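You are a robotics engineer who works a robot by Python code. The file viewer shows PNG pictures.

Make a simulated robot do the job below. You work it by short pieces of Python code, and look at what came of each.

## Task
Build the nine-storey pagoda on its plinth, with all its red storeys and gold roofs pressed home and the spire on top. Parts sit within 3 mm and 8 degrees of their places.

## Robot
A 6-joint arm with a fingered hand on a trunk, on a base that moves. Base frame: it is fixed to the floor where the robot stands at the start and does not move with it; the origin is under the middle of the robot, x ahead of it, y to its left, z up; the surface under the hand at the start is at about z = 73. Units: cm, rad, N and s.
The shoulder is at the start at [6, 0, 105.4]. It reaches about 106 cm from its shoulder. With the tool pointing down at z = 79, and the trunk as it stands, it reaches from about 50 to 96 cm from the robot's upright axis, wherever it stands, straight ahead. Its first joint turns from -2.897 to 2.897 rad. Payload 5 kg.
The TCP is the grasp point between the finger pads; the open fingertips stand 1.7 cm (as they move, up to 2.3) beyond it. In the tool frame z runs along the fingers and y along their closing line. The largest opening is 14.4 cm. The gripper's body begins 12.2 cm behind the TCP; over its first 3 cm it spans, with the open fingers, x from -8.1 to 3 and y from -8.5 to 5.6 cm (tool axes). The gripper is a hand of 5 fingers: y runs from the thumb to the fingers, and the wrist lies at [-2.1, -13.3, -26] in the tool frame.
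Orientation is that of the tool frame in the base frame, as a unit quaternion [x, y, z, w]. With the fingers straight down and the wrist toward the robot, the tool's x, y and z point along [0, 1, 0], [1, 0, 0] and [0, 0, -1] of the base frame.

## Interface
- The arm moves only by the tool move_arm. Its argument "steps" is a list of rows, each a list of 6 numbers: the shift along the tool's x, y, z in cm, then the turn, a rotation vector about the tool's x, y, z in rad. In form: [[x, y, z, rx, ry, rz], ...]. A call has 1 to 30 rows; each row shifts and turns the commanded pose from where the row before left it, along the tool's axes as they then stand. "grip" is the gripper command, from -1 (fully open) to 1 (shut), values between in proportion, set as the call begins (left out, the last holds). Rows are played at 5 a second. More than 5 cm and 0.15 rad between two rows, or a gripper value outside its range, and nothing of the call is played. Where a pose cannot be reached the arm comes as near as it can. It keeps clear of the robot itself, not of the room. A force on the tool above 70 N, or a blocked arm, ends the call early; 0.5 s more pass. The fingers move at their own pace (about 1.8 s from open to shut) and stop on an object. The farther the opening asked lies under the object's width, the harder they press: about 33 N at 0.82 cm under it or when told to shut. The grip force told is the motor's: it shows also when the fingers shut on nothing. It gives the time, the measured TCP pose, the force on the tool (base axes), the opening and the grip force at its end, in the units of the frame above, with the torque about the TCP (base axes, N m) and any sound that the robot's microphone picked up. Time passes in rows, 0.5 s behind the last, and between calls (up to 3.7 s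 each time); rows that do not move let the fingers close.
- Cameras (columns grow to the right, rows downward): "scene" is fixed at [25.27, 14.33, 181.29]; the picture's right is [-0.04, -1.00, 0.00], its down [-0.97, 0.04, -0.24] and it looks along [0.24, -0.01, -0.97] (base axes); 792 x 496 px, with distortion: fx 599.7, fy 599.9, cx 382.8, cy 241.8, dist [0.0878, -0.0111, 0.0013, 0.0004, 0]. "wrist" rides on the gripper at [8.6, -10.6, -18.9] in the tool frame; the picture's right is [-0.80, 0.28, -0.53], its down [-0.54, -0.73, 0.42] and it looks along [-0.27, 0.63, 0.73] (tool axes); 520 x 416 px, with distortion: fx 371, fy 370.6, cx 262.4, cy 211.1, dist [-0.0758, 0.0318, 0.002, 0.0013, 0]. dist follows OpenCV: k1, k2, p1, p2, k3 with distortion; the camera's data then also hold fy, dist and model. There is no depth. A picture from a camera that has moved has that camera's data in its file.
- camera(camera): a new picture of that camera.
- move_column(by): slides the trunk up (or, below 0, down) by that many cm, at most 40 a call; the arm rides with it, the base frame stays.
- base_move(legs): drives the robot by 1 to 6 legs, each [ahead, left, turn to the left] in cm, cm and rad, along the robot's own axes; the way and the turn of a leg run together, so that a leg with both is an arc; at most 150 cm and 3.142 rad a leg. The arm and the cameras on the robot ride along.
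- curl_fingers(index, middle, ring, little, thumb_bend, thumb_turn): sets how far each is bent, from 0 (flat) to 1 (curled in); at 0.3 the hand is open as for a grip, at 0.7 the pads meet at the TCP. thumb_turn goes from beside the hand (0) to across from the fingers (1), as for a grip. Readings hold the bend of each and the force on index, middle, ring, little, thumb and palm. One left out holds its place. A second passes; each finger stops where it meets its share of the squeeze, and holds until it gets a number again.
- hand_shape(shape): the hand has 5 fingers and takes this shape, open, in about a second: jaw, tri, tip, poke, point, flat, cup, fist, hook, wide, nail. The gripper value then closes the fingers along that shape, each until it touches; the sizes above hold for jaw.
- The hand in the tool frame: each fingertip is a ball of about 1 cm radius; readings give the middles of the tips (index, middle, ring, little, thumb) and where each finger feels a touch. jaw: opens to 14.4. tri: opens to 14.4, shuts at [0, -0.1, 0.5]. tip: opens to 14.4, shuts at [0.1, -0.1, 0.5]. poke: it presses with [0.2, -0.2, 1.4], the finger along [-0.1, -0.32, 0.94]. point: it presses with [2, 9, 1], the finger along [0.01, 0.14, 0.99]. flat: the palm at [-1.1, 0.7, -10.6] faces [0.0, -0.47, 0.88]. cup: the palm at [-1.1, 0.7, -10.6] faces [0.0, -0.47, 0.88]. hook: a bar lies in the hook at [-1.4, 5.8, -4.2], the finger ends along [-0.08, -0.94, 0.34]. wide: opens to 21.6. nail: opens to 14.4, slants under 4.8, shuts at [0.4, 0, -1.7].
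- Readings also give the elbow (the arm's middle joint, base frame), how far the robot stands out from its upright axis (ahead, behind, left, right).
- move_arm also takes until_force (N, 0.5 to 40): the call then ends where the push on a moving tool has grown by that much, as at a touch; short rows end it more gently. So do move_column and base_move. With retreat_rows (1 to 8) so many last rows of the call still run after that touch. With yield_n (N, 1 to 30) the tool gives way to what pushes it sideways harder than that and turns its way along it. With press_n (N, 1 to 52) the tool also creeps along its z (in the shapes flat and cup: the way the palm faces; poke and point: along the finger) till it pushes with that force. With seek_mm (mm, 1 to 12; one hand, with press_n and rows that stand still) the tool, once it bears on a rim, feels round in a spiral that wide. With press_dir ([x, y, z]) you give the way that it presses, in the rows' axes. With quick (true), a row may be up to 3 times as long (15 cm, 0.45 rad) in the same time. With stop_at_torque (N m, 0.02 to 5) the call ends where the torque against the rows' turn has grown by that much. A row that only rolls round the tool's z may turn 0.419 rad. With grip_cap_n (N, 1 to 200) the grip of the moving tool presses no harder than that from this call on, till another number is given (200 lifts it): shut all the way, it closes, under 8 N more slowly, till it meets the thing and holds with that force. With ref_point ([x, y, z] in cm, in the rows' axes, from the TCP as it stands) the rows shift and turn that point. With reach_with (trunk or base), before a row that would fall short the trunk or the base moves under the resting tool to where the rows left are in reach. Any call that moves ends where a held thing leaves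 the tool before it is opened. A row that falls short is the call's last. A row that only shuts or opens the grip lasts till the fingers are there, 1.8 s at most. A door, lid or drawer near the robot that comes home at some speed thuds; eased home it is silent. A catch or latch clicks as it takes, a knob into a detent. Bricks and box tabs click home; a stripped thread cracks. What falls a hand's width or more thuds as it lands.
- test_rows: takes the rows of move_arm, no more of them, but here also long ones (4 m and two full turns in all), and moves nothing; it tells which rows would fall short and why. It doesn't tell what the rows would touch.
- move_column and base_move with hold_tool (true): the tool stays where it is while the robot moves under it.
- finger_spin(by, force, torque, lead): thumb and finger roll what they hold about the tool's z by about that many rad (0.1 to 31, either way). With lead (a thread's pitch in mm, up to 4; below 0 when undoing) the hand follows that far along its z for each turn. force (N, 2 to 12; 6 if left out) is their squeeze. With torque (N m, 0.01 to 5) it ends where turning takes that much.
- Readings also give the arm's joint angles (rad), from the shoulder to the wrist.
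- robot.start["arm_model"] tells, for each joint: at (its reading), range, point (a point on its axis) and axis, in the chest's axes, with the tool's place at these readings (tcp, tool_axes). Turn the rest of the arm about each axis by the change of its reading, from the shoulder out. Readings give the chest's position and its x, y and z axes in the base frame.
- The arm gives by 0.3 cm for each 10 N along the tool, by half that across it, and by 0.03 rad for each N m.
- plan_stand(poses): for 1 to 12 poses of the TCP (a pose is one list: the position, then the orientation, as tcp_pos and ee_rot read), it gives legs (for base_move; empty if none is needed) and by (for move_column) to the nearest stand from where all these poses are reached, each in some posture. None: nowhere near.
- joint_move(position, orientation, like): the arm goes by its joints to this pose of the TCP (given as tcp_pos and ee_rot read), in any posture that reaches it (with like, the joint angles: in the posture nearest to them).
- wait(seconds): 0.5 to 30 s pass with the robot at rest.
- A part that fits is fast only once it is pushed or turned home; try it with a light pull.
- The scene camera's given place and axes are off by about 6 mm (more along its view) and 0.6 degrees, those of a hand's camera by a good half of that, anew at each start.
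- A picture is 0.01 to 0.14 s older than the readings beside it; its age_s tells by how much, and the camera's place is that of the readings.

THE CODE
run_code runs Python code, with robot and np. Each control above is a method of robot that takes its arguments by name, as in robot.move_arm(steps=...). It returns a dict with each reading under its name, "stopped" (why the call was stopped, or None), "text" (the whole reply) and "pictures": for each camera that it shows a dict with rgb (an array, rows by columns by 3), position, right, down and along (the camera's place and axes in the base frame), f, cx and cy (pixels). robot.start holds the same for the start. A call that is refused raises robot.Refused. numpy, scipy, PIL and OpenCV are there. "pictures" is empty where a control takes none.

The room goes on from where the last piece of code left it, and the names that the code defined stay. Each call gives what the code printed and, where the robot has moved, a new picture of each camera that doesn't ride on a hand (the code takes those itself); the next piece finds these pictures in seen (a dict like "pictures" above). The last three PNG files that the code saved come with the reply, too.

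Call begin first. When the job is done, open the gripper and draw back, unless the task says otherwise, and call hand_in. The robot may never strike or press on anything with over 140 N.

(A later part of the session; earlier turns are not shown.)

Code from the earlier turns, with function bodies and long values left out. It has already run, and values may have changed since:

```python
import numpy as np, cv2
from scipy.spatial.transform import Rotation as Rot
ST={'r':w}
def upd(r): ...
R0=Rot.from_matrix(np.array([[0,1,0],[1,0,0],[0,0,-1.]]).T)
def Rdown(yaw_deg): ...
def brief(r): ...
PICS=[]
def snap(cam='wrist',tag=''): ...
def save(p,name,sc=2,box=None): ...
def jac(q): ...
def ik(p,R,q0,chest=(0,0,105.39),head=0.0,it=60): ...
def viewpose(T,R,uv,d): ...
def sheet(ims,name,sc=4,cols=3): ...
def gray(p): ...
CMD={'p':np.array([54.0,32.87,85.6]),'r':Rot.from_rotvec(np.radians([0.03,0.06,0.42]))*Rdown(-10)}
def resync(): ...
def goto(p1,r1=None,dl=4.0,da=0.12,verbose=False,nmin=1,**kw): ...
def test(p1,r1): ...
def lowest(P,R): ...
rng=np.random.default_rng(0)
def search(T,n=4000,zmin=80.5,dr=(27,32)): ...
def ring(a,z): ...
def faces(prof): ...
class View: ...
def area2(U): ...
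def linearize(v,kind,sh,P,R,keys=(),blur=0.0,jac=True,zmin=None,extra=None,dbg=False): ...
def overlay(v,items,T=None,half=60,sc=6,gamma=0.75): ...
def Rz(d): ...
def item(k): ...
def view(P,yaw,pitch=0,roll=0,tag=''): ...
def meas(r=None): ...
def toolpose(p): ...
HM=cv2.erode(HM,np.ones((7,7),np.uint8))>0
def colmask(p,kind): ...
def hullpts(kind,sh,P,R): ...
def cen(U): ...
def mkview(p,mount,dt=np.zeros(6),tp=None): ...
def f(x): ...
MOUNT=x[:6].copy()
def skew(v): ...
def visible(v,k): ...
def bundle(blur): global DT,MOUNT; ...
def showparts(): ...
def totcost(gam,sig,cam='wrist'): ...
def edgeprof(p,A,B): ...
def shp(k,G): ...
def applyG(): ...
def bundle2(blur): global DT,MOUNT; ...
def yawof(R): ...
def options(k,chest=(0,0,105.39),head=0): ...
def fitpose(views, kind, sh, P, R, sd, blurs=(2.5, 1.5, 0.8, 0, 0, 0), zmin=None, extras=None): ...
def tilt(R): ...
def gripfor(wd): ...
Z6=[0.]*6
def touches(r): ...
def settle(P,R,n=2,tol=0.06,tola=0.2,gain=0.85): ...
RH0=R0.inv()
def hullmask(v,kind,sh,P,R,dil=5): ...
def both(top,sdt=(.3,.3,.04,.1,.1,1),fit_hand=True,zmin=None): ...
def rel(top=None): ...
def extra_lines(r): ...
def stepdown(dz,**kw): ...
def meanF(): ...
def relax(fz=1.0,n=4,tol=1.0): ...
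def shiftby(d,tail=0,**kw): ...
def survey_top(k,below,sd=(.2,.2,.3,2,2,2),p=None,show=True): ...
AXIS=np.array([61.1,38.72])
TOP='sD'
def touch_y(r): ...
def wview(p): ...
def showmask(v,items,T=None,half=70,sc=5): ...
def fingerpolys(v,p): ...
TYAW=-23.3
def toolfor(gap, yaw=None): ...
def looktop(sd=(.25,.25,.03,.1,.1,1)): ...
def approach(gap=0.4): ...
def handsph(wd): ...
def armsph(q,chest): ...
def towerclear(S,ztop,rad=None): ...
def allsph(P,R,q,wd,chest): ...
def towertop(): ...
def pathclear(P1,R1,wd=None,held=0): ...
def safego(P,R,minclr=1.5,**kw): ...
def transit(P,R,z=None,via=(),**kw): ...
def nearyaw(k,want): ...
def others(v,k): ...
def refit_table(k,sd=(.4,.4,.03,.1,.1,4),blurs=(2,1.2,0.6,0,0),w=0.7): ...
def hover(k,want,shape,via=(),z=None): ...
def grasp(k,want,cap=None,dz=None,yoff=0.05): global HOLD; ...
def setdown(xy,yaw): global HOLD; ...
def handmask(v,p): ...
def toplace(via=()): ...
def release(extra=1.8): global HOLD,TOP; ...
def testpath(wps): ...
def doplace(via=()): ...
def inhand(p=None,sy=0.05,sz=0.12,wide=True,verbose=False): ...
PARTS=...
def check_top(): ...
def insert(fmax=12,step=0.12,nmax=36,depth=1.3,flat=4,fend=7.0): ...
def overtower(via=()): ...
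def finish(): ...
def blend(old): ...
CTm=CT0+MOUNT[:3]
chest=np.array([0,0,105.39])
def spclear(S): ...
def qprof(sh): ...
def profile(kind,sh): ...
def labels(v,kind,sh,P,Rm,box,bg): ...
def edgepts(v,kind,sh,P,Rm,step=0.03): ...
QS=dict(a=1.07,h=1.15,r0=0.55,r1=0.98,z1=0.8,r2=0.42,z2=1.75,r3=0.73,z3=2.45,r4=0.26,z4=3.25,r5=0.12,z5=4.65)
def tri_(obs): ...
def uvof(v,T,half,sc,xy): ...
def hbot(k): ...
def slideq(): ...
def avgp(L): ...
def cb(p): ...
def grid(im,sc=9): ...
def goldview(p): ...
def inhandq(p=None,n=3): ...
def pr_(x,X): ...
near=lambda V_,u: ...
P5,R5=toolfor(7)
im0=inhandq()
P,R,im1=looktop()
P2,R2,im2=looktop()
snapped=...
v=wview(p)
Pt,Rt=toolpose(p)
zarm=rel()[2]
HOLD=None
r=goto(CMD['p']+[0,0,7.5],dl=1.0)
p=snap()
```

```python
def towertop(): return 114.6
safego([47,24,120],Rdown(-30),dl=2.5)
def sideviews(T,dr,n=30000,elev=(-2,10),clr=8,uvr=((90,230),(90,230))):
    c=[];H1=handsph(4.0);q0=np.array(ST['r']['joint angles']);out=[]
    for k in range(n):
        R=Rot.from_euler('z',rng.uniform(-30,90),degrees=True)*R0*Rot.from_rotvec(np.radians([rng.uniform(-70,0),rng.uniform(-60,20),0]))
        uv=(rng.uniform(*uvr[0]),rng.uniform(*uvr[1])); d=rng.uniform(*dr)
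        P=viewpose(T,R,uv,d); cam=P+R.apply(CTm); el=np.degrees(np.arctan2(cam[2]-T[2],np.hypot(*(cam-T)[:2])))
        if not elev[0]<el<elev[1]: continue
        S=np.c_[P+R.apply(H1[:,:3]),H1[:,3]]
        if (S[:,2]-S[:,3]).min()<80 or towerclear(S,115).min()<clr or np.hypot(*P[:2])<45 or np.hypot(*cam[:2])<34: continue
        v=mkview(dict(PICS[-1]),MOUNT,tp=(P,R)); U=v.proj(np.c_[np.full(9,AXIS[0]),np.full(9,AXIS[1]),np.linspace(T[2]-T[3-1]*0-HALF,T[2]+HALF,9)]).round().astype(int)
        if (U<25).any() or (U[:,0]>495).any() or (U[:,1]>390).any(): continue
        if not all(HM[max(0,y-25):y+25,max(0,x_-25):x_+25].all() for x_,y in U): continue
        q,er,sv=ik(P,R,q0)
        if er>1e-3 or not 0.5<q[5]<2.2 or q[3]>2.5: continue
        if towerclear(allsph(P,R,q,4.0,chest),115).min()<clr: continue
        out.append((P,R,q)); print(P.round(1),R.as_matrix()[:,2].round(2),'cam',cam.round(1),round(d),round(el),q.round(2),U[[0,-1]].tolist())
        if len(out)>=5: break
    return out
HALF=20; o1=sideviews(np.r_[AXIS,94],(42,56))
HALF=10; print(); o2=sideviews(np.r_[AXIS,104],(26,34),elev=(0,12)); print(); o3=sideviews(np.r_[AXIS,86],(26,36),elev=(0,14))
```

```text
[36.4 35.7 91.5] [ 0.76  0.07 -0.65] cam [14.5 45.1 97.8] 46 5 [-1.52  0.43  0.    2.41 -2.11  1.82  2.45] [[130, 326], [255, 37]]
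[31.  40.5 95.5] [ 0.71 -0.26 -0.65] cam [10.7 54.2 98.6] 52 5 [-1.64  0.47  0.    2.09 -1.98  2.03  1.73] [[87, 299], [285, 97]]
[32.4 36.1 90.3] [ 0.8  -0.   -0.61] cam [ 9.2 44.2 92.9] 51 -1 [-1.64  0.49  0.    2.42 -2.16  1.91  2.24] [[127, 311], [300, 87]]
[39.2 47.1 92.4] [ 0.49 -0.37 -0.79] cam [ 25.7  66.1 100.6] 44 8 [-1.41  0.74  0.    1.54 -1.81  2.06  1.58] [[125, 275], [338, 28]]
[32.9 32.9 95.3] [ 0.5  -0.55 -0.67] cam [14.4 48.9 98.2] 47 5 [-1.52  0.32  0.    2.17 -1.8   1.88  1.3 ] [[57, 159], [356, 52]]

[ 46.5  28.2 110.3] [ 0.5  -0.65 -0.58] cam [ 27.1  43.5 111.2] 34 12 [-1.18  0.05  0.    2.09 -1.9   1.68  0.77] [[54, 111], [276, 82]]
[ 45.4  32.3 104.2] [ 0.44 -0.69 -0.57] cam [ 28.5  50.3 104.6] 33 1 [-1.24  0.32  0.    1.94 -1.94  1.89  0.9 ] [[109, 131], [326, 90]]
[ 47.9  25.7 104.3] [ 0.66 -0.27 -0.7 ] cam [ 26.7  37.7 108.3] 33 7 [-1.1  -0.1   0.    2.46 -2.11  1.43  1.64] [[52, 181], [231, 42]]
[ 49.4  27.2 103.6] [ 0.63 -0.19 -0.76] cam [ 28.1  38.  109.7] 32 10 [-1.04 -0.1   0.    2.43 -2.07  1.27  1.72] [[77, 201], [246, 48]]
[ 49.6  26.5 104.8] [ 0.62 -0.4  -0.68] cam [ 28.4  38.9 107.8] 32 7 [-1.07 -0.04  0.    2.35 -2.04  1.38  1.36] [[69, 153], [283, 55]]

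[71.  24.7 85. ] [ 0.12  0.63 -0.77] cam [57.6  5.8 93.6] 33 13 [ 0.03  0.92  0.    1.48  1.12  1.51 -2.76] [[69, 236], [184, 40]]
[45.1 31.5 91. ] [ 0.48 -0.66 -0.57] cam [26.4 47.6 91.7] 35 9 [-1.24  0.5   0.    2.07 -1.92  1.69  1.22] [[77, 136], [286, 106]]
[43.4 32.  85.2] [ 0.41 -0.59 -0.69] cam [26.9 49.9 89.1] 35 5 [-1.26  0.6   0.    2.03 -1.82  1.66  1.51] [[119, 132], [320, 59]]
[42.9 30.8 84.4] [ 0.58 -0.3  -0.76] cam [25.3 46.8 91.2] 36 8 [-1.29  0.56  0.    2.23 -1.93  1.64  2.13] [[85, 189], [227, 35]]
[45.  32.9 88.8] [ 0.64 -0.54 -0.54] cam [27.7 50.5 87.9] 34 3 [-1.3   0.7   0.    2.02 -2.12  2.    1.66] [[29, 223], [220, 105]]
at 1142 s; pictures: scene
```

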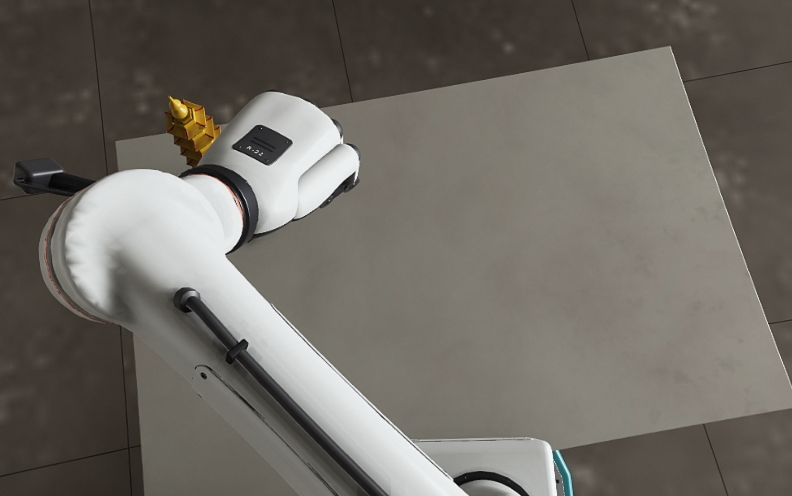

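```python
for P,R,q in [o1[4],o2[1],o3[1]]:
    print(np.round(P,1)); print(np.round(R.as_matrix(),2)); print(np.round(q,2))
print(CMD)
try:
    print({k:ST[k] for k in ST if k not in ('pictures','text')})
except Exception as e: print(e)
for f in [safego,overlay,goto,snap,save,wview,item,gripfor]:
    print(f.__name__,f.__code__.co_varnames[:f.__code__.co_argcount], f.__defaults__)
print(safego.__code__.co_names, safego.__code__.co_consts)
```

```text
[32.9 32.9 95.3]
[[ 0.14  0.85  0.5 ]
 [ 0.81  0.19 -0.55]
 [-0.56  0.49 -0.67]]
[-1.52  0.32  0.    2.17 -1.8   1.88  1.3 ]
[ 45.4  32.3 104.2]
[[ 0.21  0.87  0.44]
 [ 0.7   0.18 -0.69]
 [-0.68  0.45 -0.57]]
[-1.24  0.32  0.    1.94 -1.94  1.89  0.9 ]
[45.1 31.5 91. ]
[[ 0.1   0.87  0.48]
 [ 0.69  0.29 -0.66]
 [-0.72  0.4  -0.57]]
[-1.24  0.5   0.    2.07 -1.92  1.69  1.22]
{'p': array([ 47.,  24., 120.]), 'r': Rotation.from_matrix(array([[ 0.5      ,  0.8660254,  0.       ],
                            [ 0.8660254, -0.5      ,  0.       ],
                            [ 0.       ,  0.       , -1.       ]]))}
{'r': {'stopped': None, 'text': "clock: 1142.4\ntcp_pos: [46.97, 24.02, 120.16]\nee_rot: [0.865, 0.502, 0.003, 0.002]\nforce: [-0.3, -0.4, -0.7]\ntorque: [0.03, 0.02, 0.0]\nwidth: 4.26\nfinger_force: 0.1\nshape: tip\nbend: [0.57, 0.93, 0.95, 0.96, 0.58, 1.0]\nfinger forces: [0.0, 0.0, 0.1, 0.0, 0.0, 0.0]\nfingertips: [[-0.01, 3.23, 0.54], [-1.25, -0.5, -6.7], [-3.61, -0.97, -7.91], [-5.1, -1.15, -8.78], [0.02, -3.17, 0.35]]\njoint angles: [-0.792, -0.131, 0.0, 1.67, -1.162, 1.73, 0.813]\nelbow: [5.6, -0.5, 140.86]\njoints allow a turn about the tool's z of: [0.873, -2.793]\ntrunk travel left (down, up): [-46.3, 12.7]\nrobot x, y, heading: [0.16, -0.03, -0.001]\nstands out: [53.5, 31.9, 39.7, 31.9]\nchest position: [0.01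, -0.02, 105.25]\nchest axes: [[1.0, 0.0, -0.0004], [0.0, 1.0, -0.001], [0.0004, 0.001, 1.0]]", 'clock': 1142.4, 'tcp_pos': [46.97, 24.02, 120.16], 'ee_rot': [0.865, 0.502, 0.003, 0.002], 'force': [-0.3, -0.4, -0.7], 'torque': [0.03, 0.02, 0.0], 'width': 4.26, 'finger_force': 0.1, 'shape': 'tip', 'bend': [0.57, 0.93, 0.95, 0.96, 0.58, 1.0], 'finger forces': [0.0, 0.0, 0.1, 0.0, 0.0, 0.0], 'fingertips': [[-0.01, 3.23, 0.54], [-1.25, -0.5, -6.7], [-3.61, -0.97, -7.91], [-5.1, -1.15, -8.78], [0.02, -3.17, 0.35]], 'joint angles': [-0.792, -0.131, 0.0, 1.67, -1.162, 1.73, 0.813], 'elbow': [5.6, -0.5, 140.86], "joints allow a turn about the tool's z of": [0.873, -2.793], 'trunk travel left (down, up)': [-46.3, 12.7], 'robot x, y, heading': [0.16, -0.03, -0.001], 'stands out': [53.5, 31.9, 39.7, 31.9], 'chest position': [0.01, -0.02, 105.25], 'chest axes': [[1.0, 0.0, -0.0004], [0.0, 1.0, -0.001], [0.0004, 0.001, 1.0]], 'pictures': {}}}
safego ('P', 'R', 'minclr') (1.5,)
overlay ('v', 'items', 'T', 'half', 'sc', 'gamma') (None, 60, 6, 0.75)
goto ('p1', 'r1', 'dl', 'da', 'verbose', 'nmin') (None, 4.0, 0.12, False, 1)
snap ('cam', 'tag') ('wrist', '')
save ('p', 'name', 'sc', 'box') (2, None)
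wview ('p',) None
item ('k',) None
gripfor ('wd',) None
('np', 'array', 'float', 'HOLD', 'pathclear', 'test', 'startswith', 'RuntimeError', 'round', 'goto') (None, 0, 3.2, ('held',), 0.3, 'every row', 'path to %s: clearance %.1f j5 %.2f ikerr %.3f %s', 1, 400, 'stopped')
at 1142 s; pictures: none, as the robot has not moved
```

```python
P,R,q=o1[4]
print('HOLD',HOLD)
safego([36,24,110],R)
print(ST['r']['tcp_pos'],ST['r']['force'],ST['r']['stopped'])
safego(P,R)
print(ST['r']['tcp_pos'],ST['r']['force'],ST['r']['stopped'])
pS1=snap(); save(pS1,'side1.png',3)
```

```text
HOLD None
[36.12, 23.89, 109.89] [-0.1, -0.5, -0.4] None
[33.02, 32.76, 95.26] [0.0, 0.1, -0.6] None
at 1147 s; pictures: scene, side1.png
```

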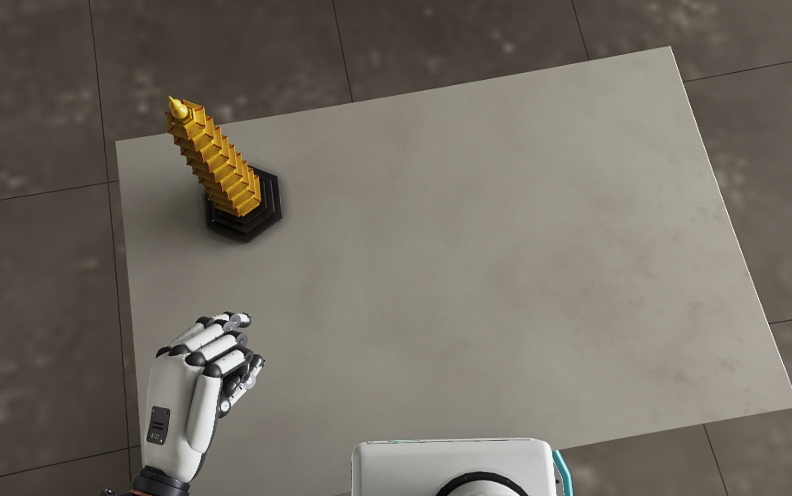

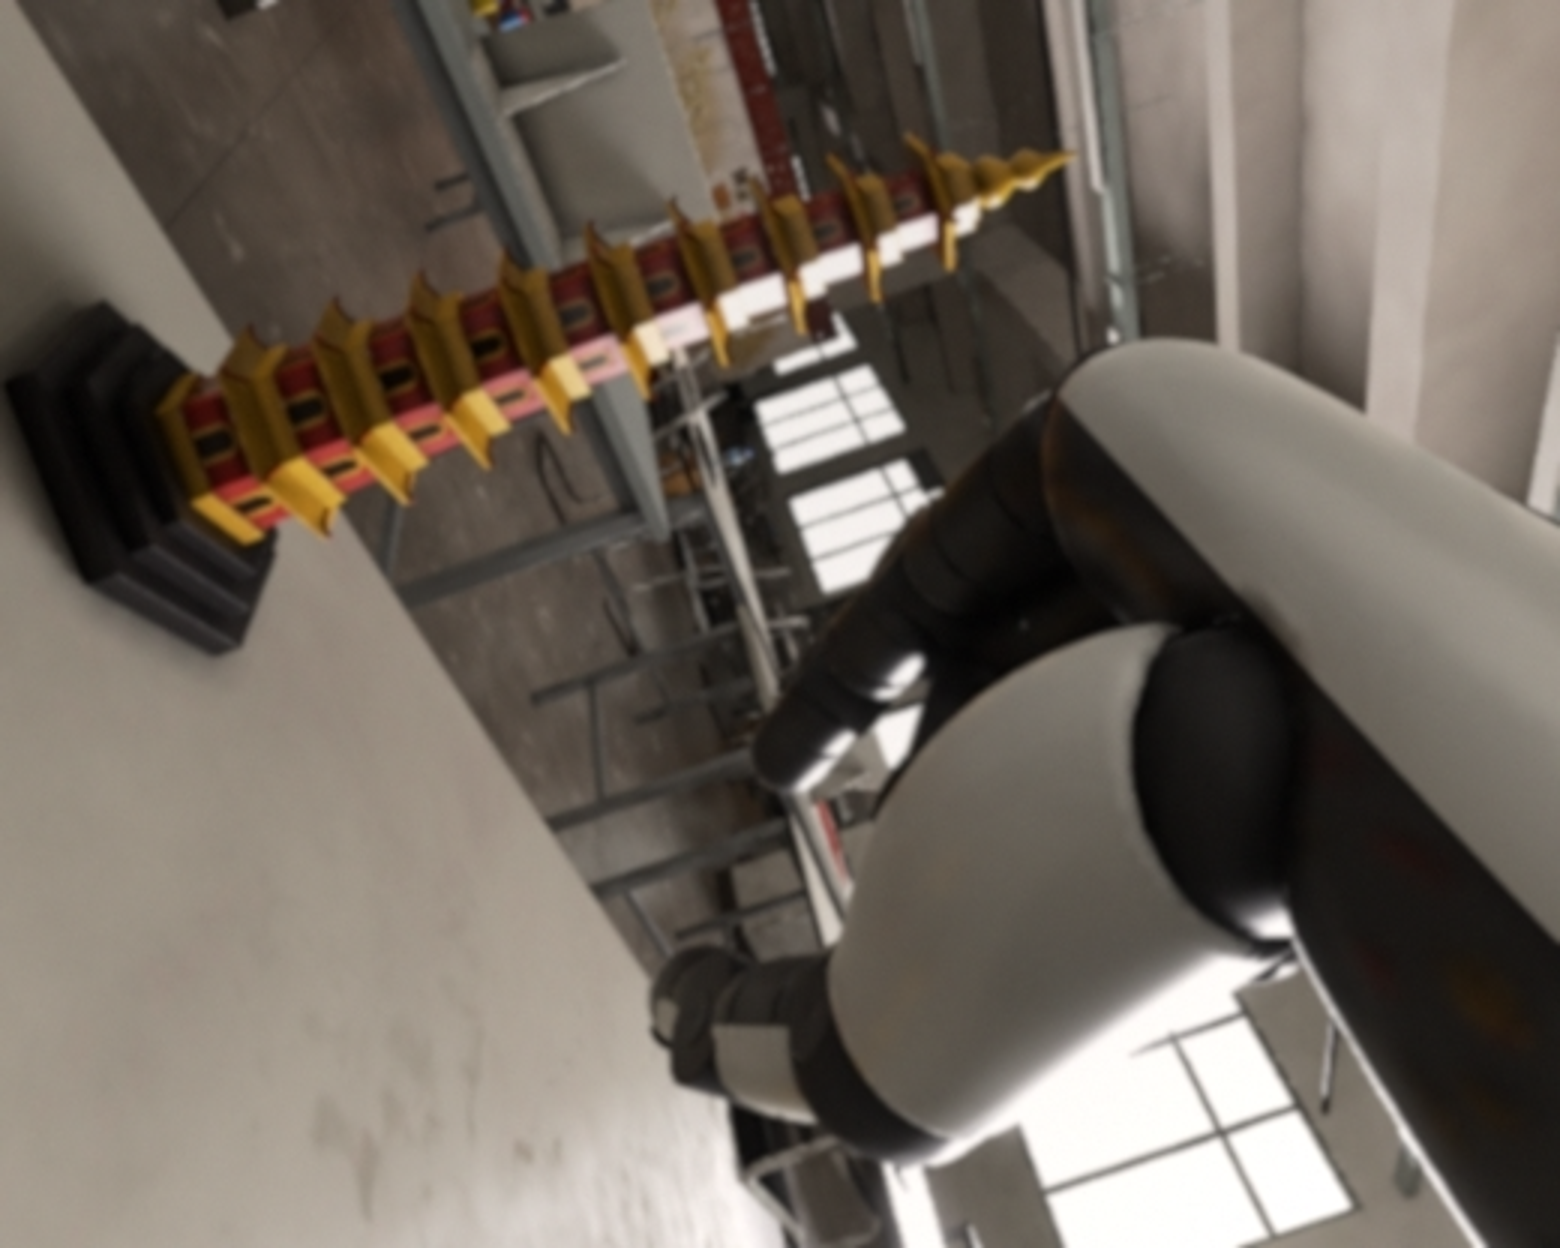

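```python
import cv2
from PIL import Image
def upright(p,name,z0,z1,half=6.5,ppc=50):
    # rectify onto the vertical plane through the axis that faces the camera
    pos=np.array(p['position']); ax=np.array([AXIS[0],AXIS[1]])
    d=ax-pos[:2]; d/=np.linalg.norm(d); rt=np.array([d[1],-d[0],0])
    us=np.arange(-half,half,1/ppc); zs=np.arange(z1,z0,-1/ppc)
    U,Z=np.meshgrid(us,zs)
    X=np.stack([ax[0]+U*rt[0],ax[1]+U*rt[1],Z],-1).reshape(-1,3)-pos
    Rm=np.array([p['right'],p['down'],p['along']])
    C=X@Rm.T
    x=C[:,0]/C[:,2]; y=C[:,1]/C[:,2]
    k1,k2,p1,p2=-0.0758,0.0318,0.002,0.0013
    r2=x*x+y*y; f=1+k1*r2+k2*r2*r2
    xd=x*f+2*p1*x*y+p2*(r2+2*x*x); yd=y*f+p1*(r2+2*y*y)+2*p2*x*y
    mx=(371*xd+262.4).reshape(U.shape).astype(np.float32); my=(370.6*yd+211.1).reshape(U.shape).astype(np.float32)
    im=cv2.remap(np.asarray(p['rgb']).astype(np.uint8),mx,my,cv2.INTER_CUBIC)
    im=(255*(im/255.)**0.75).astype(np.uint8)
    Image.fromarray(im).save(name); return im
P,R,q=o2[1]; safego(P,R); print(ST['r']['tcp_pos'],ST['r']['force'],ST['r']['stopped'])
pS2=snap()
P,R,q=o3[1]; safego(P,R); print(ST['r']['tcp_pos'],ST['r']['force'],ST['r']['stopped'])
pS3=snap()
upright(pS1,'u1.png',71,117,half=8,ppc=30)
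upright(pS2,'u2.png',92,117,half=6,ppc=60)
upright(pS3,'u3.png',73,98,half=6,ppc=60)
```

```text
[45.64, 32.16, 104.14] [-1.0, 0.1, -0.1] None
[45.27, 31.32, 91.1] [0.6, 0.2, -0.2] None
at 1149 s; pictures: scene, u1.png, u2.png, u3.png
```

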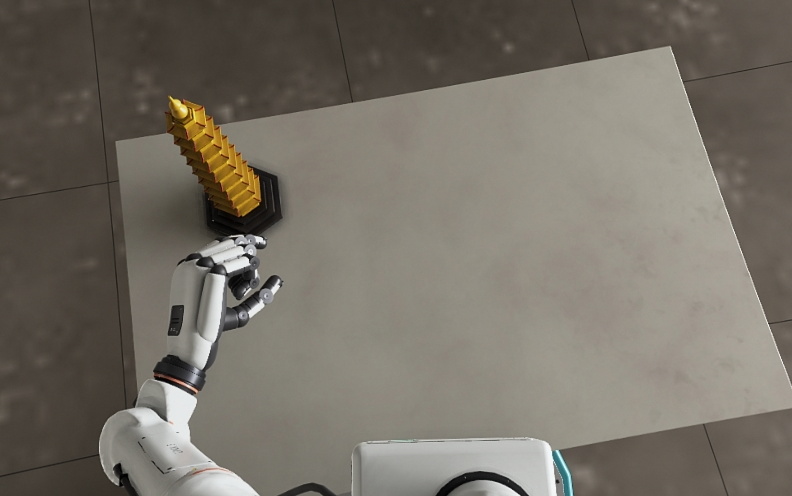

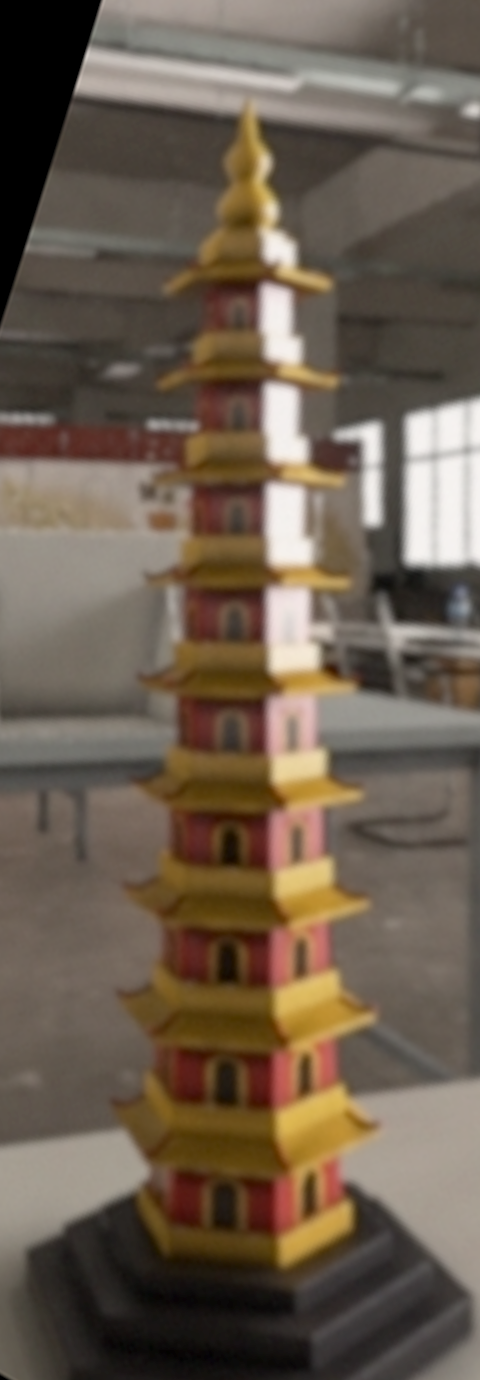

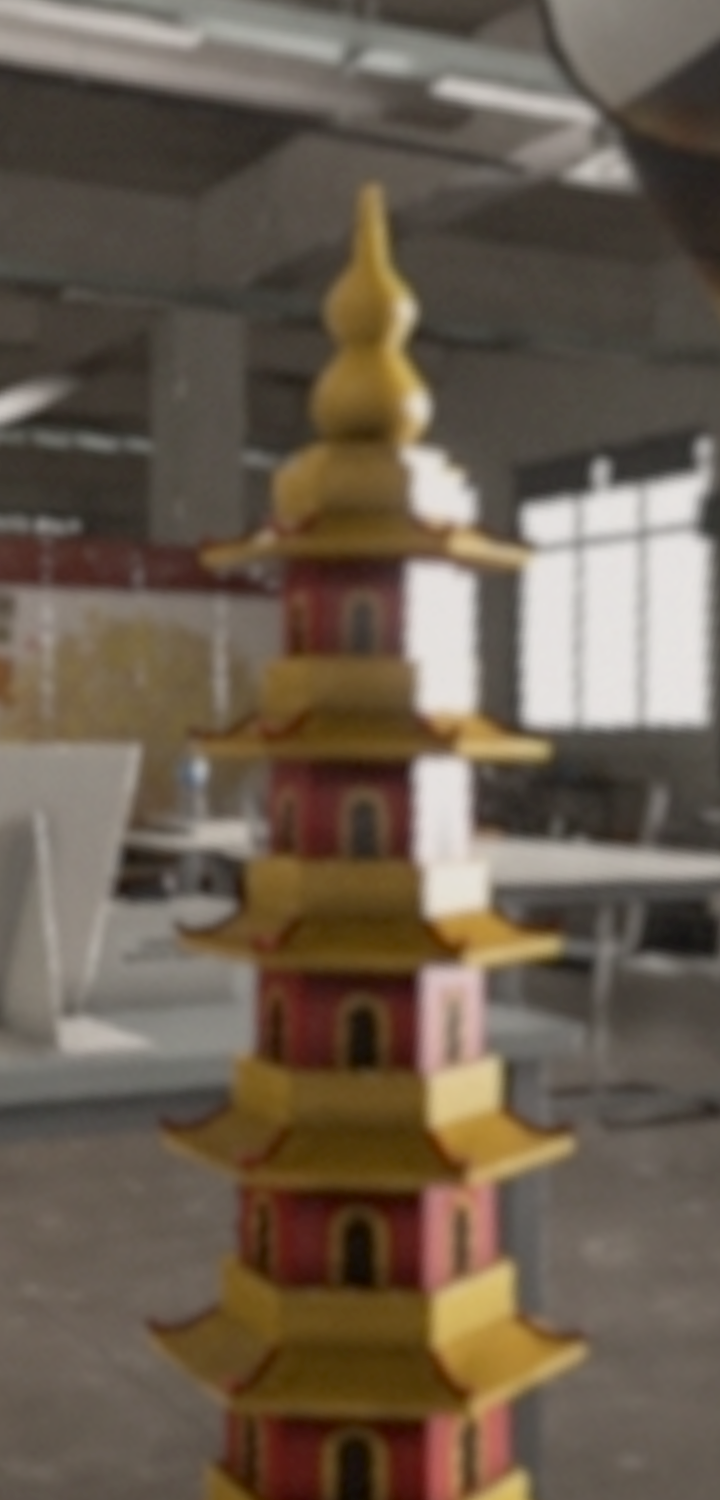

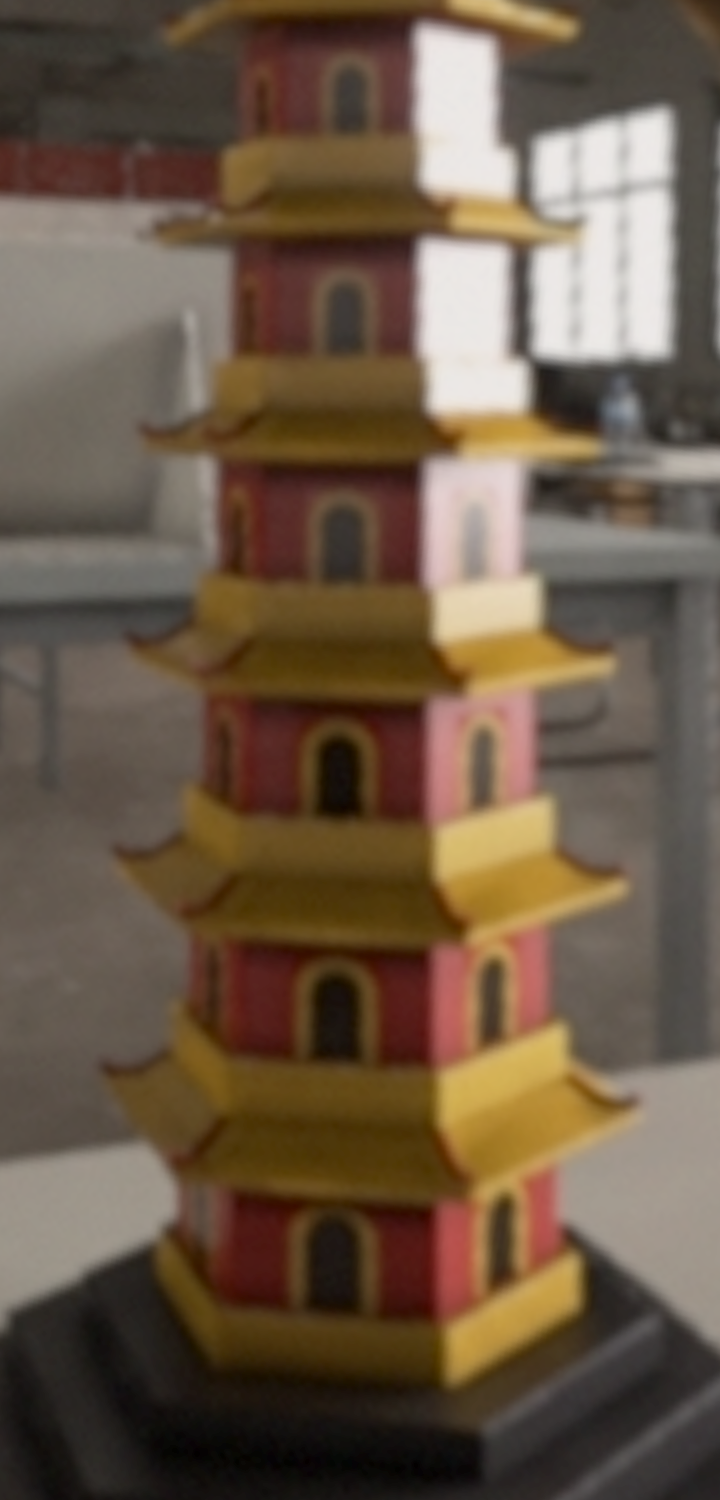

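```python
P,R,q=o1[4]
safego([36,24,100],R); print(ST['r']['tcp_pos'],ST['r']['force'],ST['r']['stopped'])
safego([42,15,108],Rdown(-35)); print(ST['r']['tcp_pos'],ST['r']['force'],ST['r']['stopped'])
safego([52,-10,105],Rdown(-45)); print(ST['r']['tcp_pos'],ST['r']['force'],ST['r']['stopped'])
r=robot.move_arm(steps=[Z6],grip=-1)
r=robot.hand_shape(shape='jaw')
r=robot.wait(seconds=3)
print(r['text'])
```

```text
[36.24, 23.93, 99.9] [0.2, -0.1, -0.3] None
[42.28, 15.01, 108.16] [1.1, 0.4, -0.2] None
[52.36, -9.97, 105.26] [0.7, 0.5, -0.1] None
clock: 1165.6
tcp_pos: [52.36, -9.99, 105.26]
ee_rot: [0.923, 0.385, 0.0, 0.002]
force: [-0.6, 0.0, -0.3]
mean force: [-0.02, 0.02, 0.08]
torque: [-0.02, -0.01, 0.01]
width: 13.57
finger_force: 0.0
shape: jaw
bend: [0.32, 0.3, 0.3, 0.31, 0.34, 0.97]
finger forces: [0.0, 0.0, 0.0, 0.1, 0.0, 0.0]
fingertips: [[0.79, 7.75, 0.62], [-1.58, 8.18, 0.49], [-3.91, 8.29, 0.03], [-6.15, 7.81, -2.62], [0.04, -8.29, 0.24]]
joint angles: [0.059, -0.243, 0.0, 2.14, -0.833, 0.951, 0.782]
elbow: [1.11, 0.21, 140.54]
trunk travel left (down, up): [-46.3, 12.7]
robot x, y, heading: [0.16, -0.03, -0.001]
stands out: [60.0, 31.9, 31.9, 31.9]
chest position: [-0.13, 0.11, 105.35]
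chest axes: [[1.0, 0.0, -0.0004], [0.0, 1.0, -0.0003], [0.0004, 0.0003, 1.0]]
at 1166 s; pictures: scene
```

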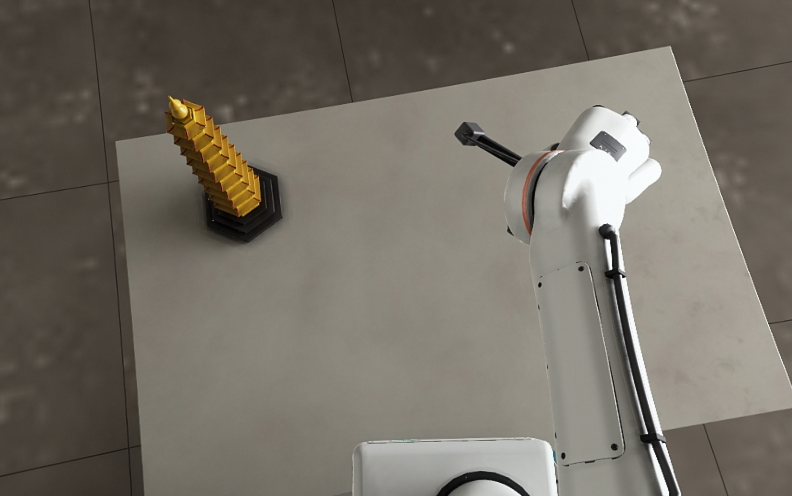

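Request:
hand_in()

```text
Handed in.
```

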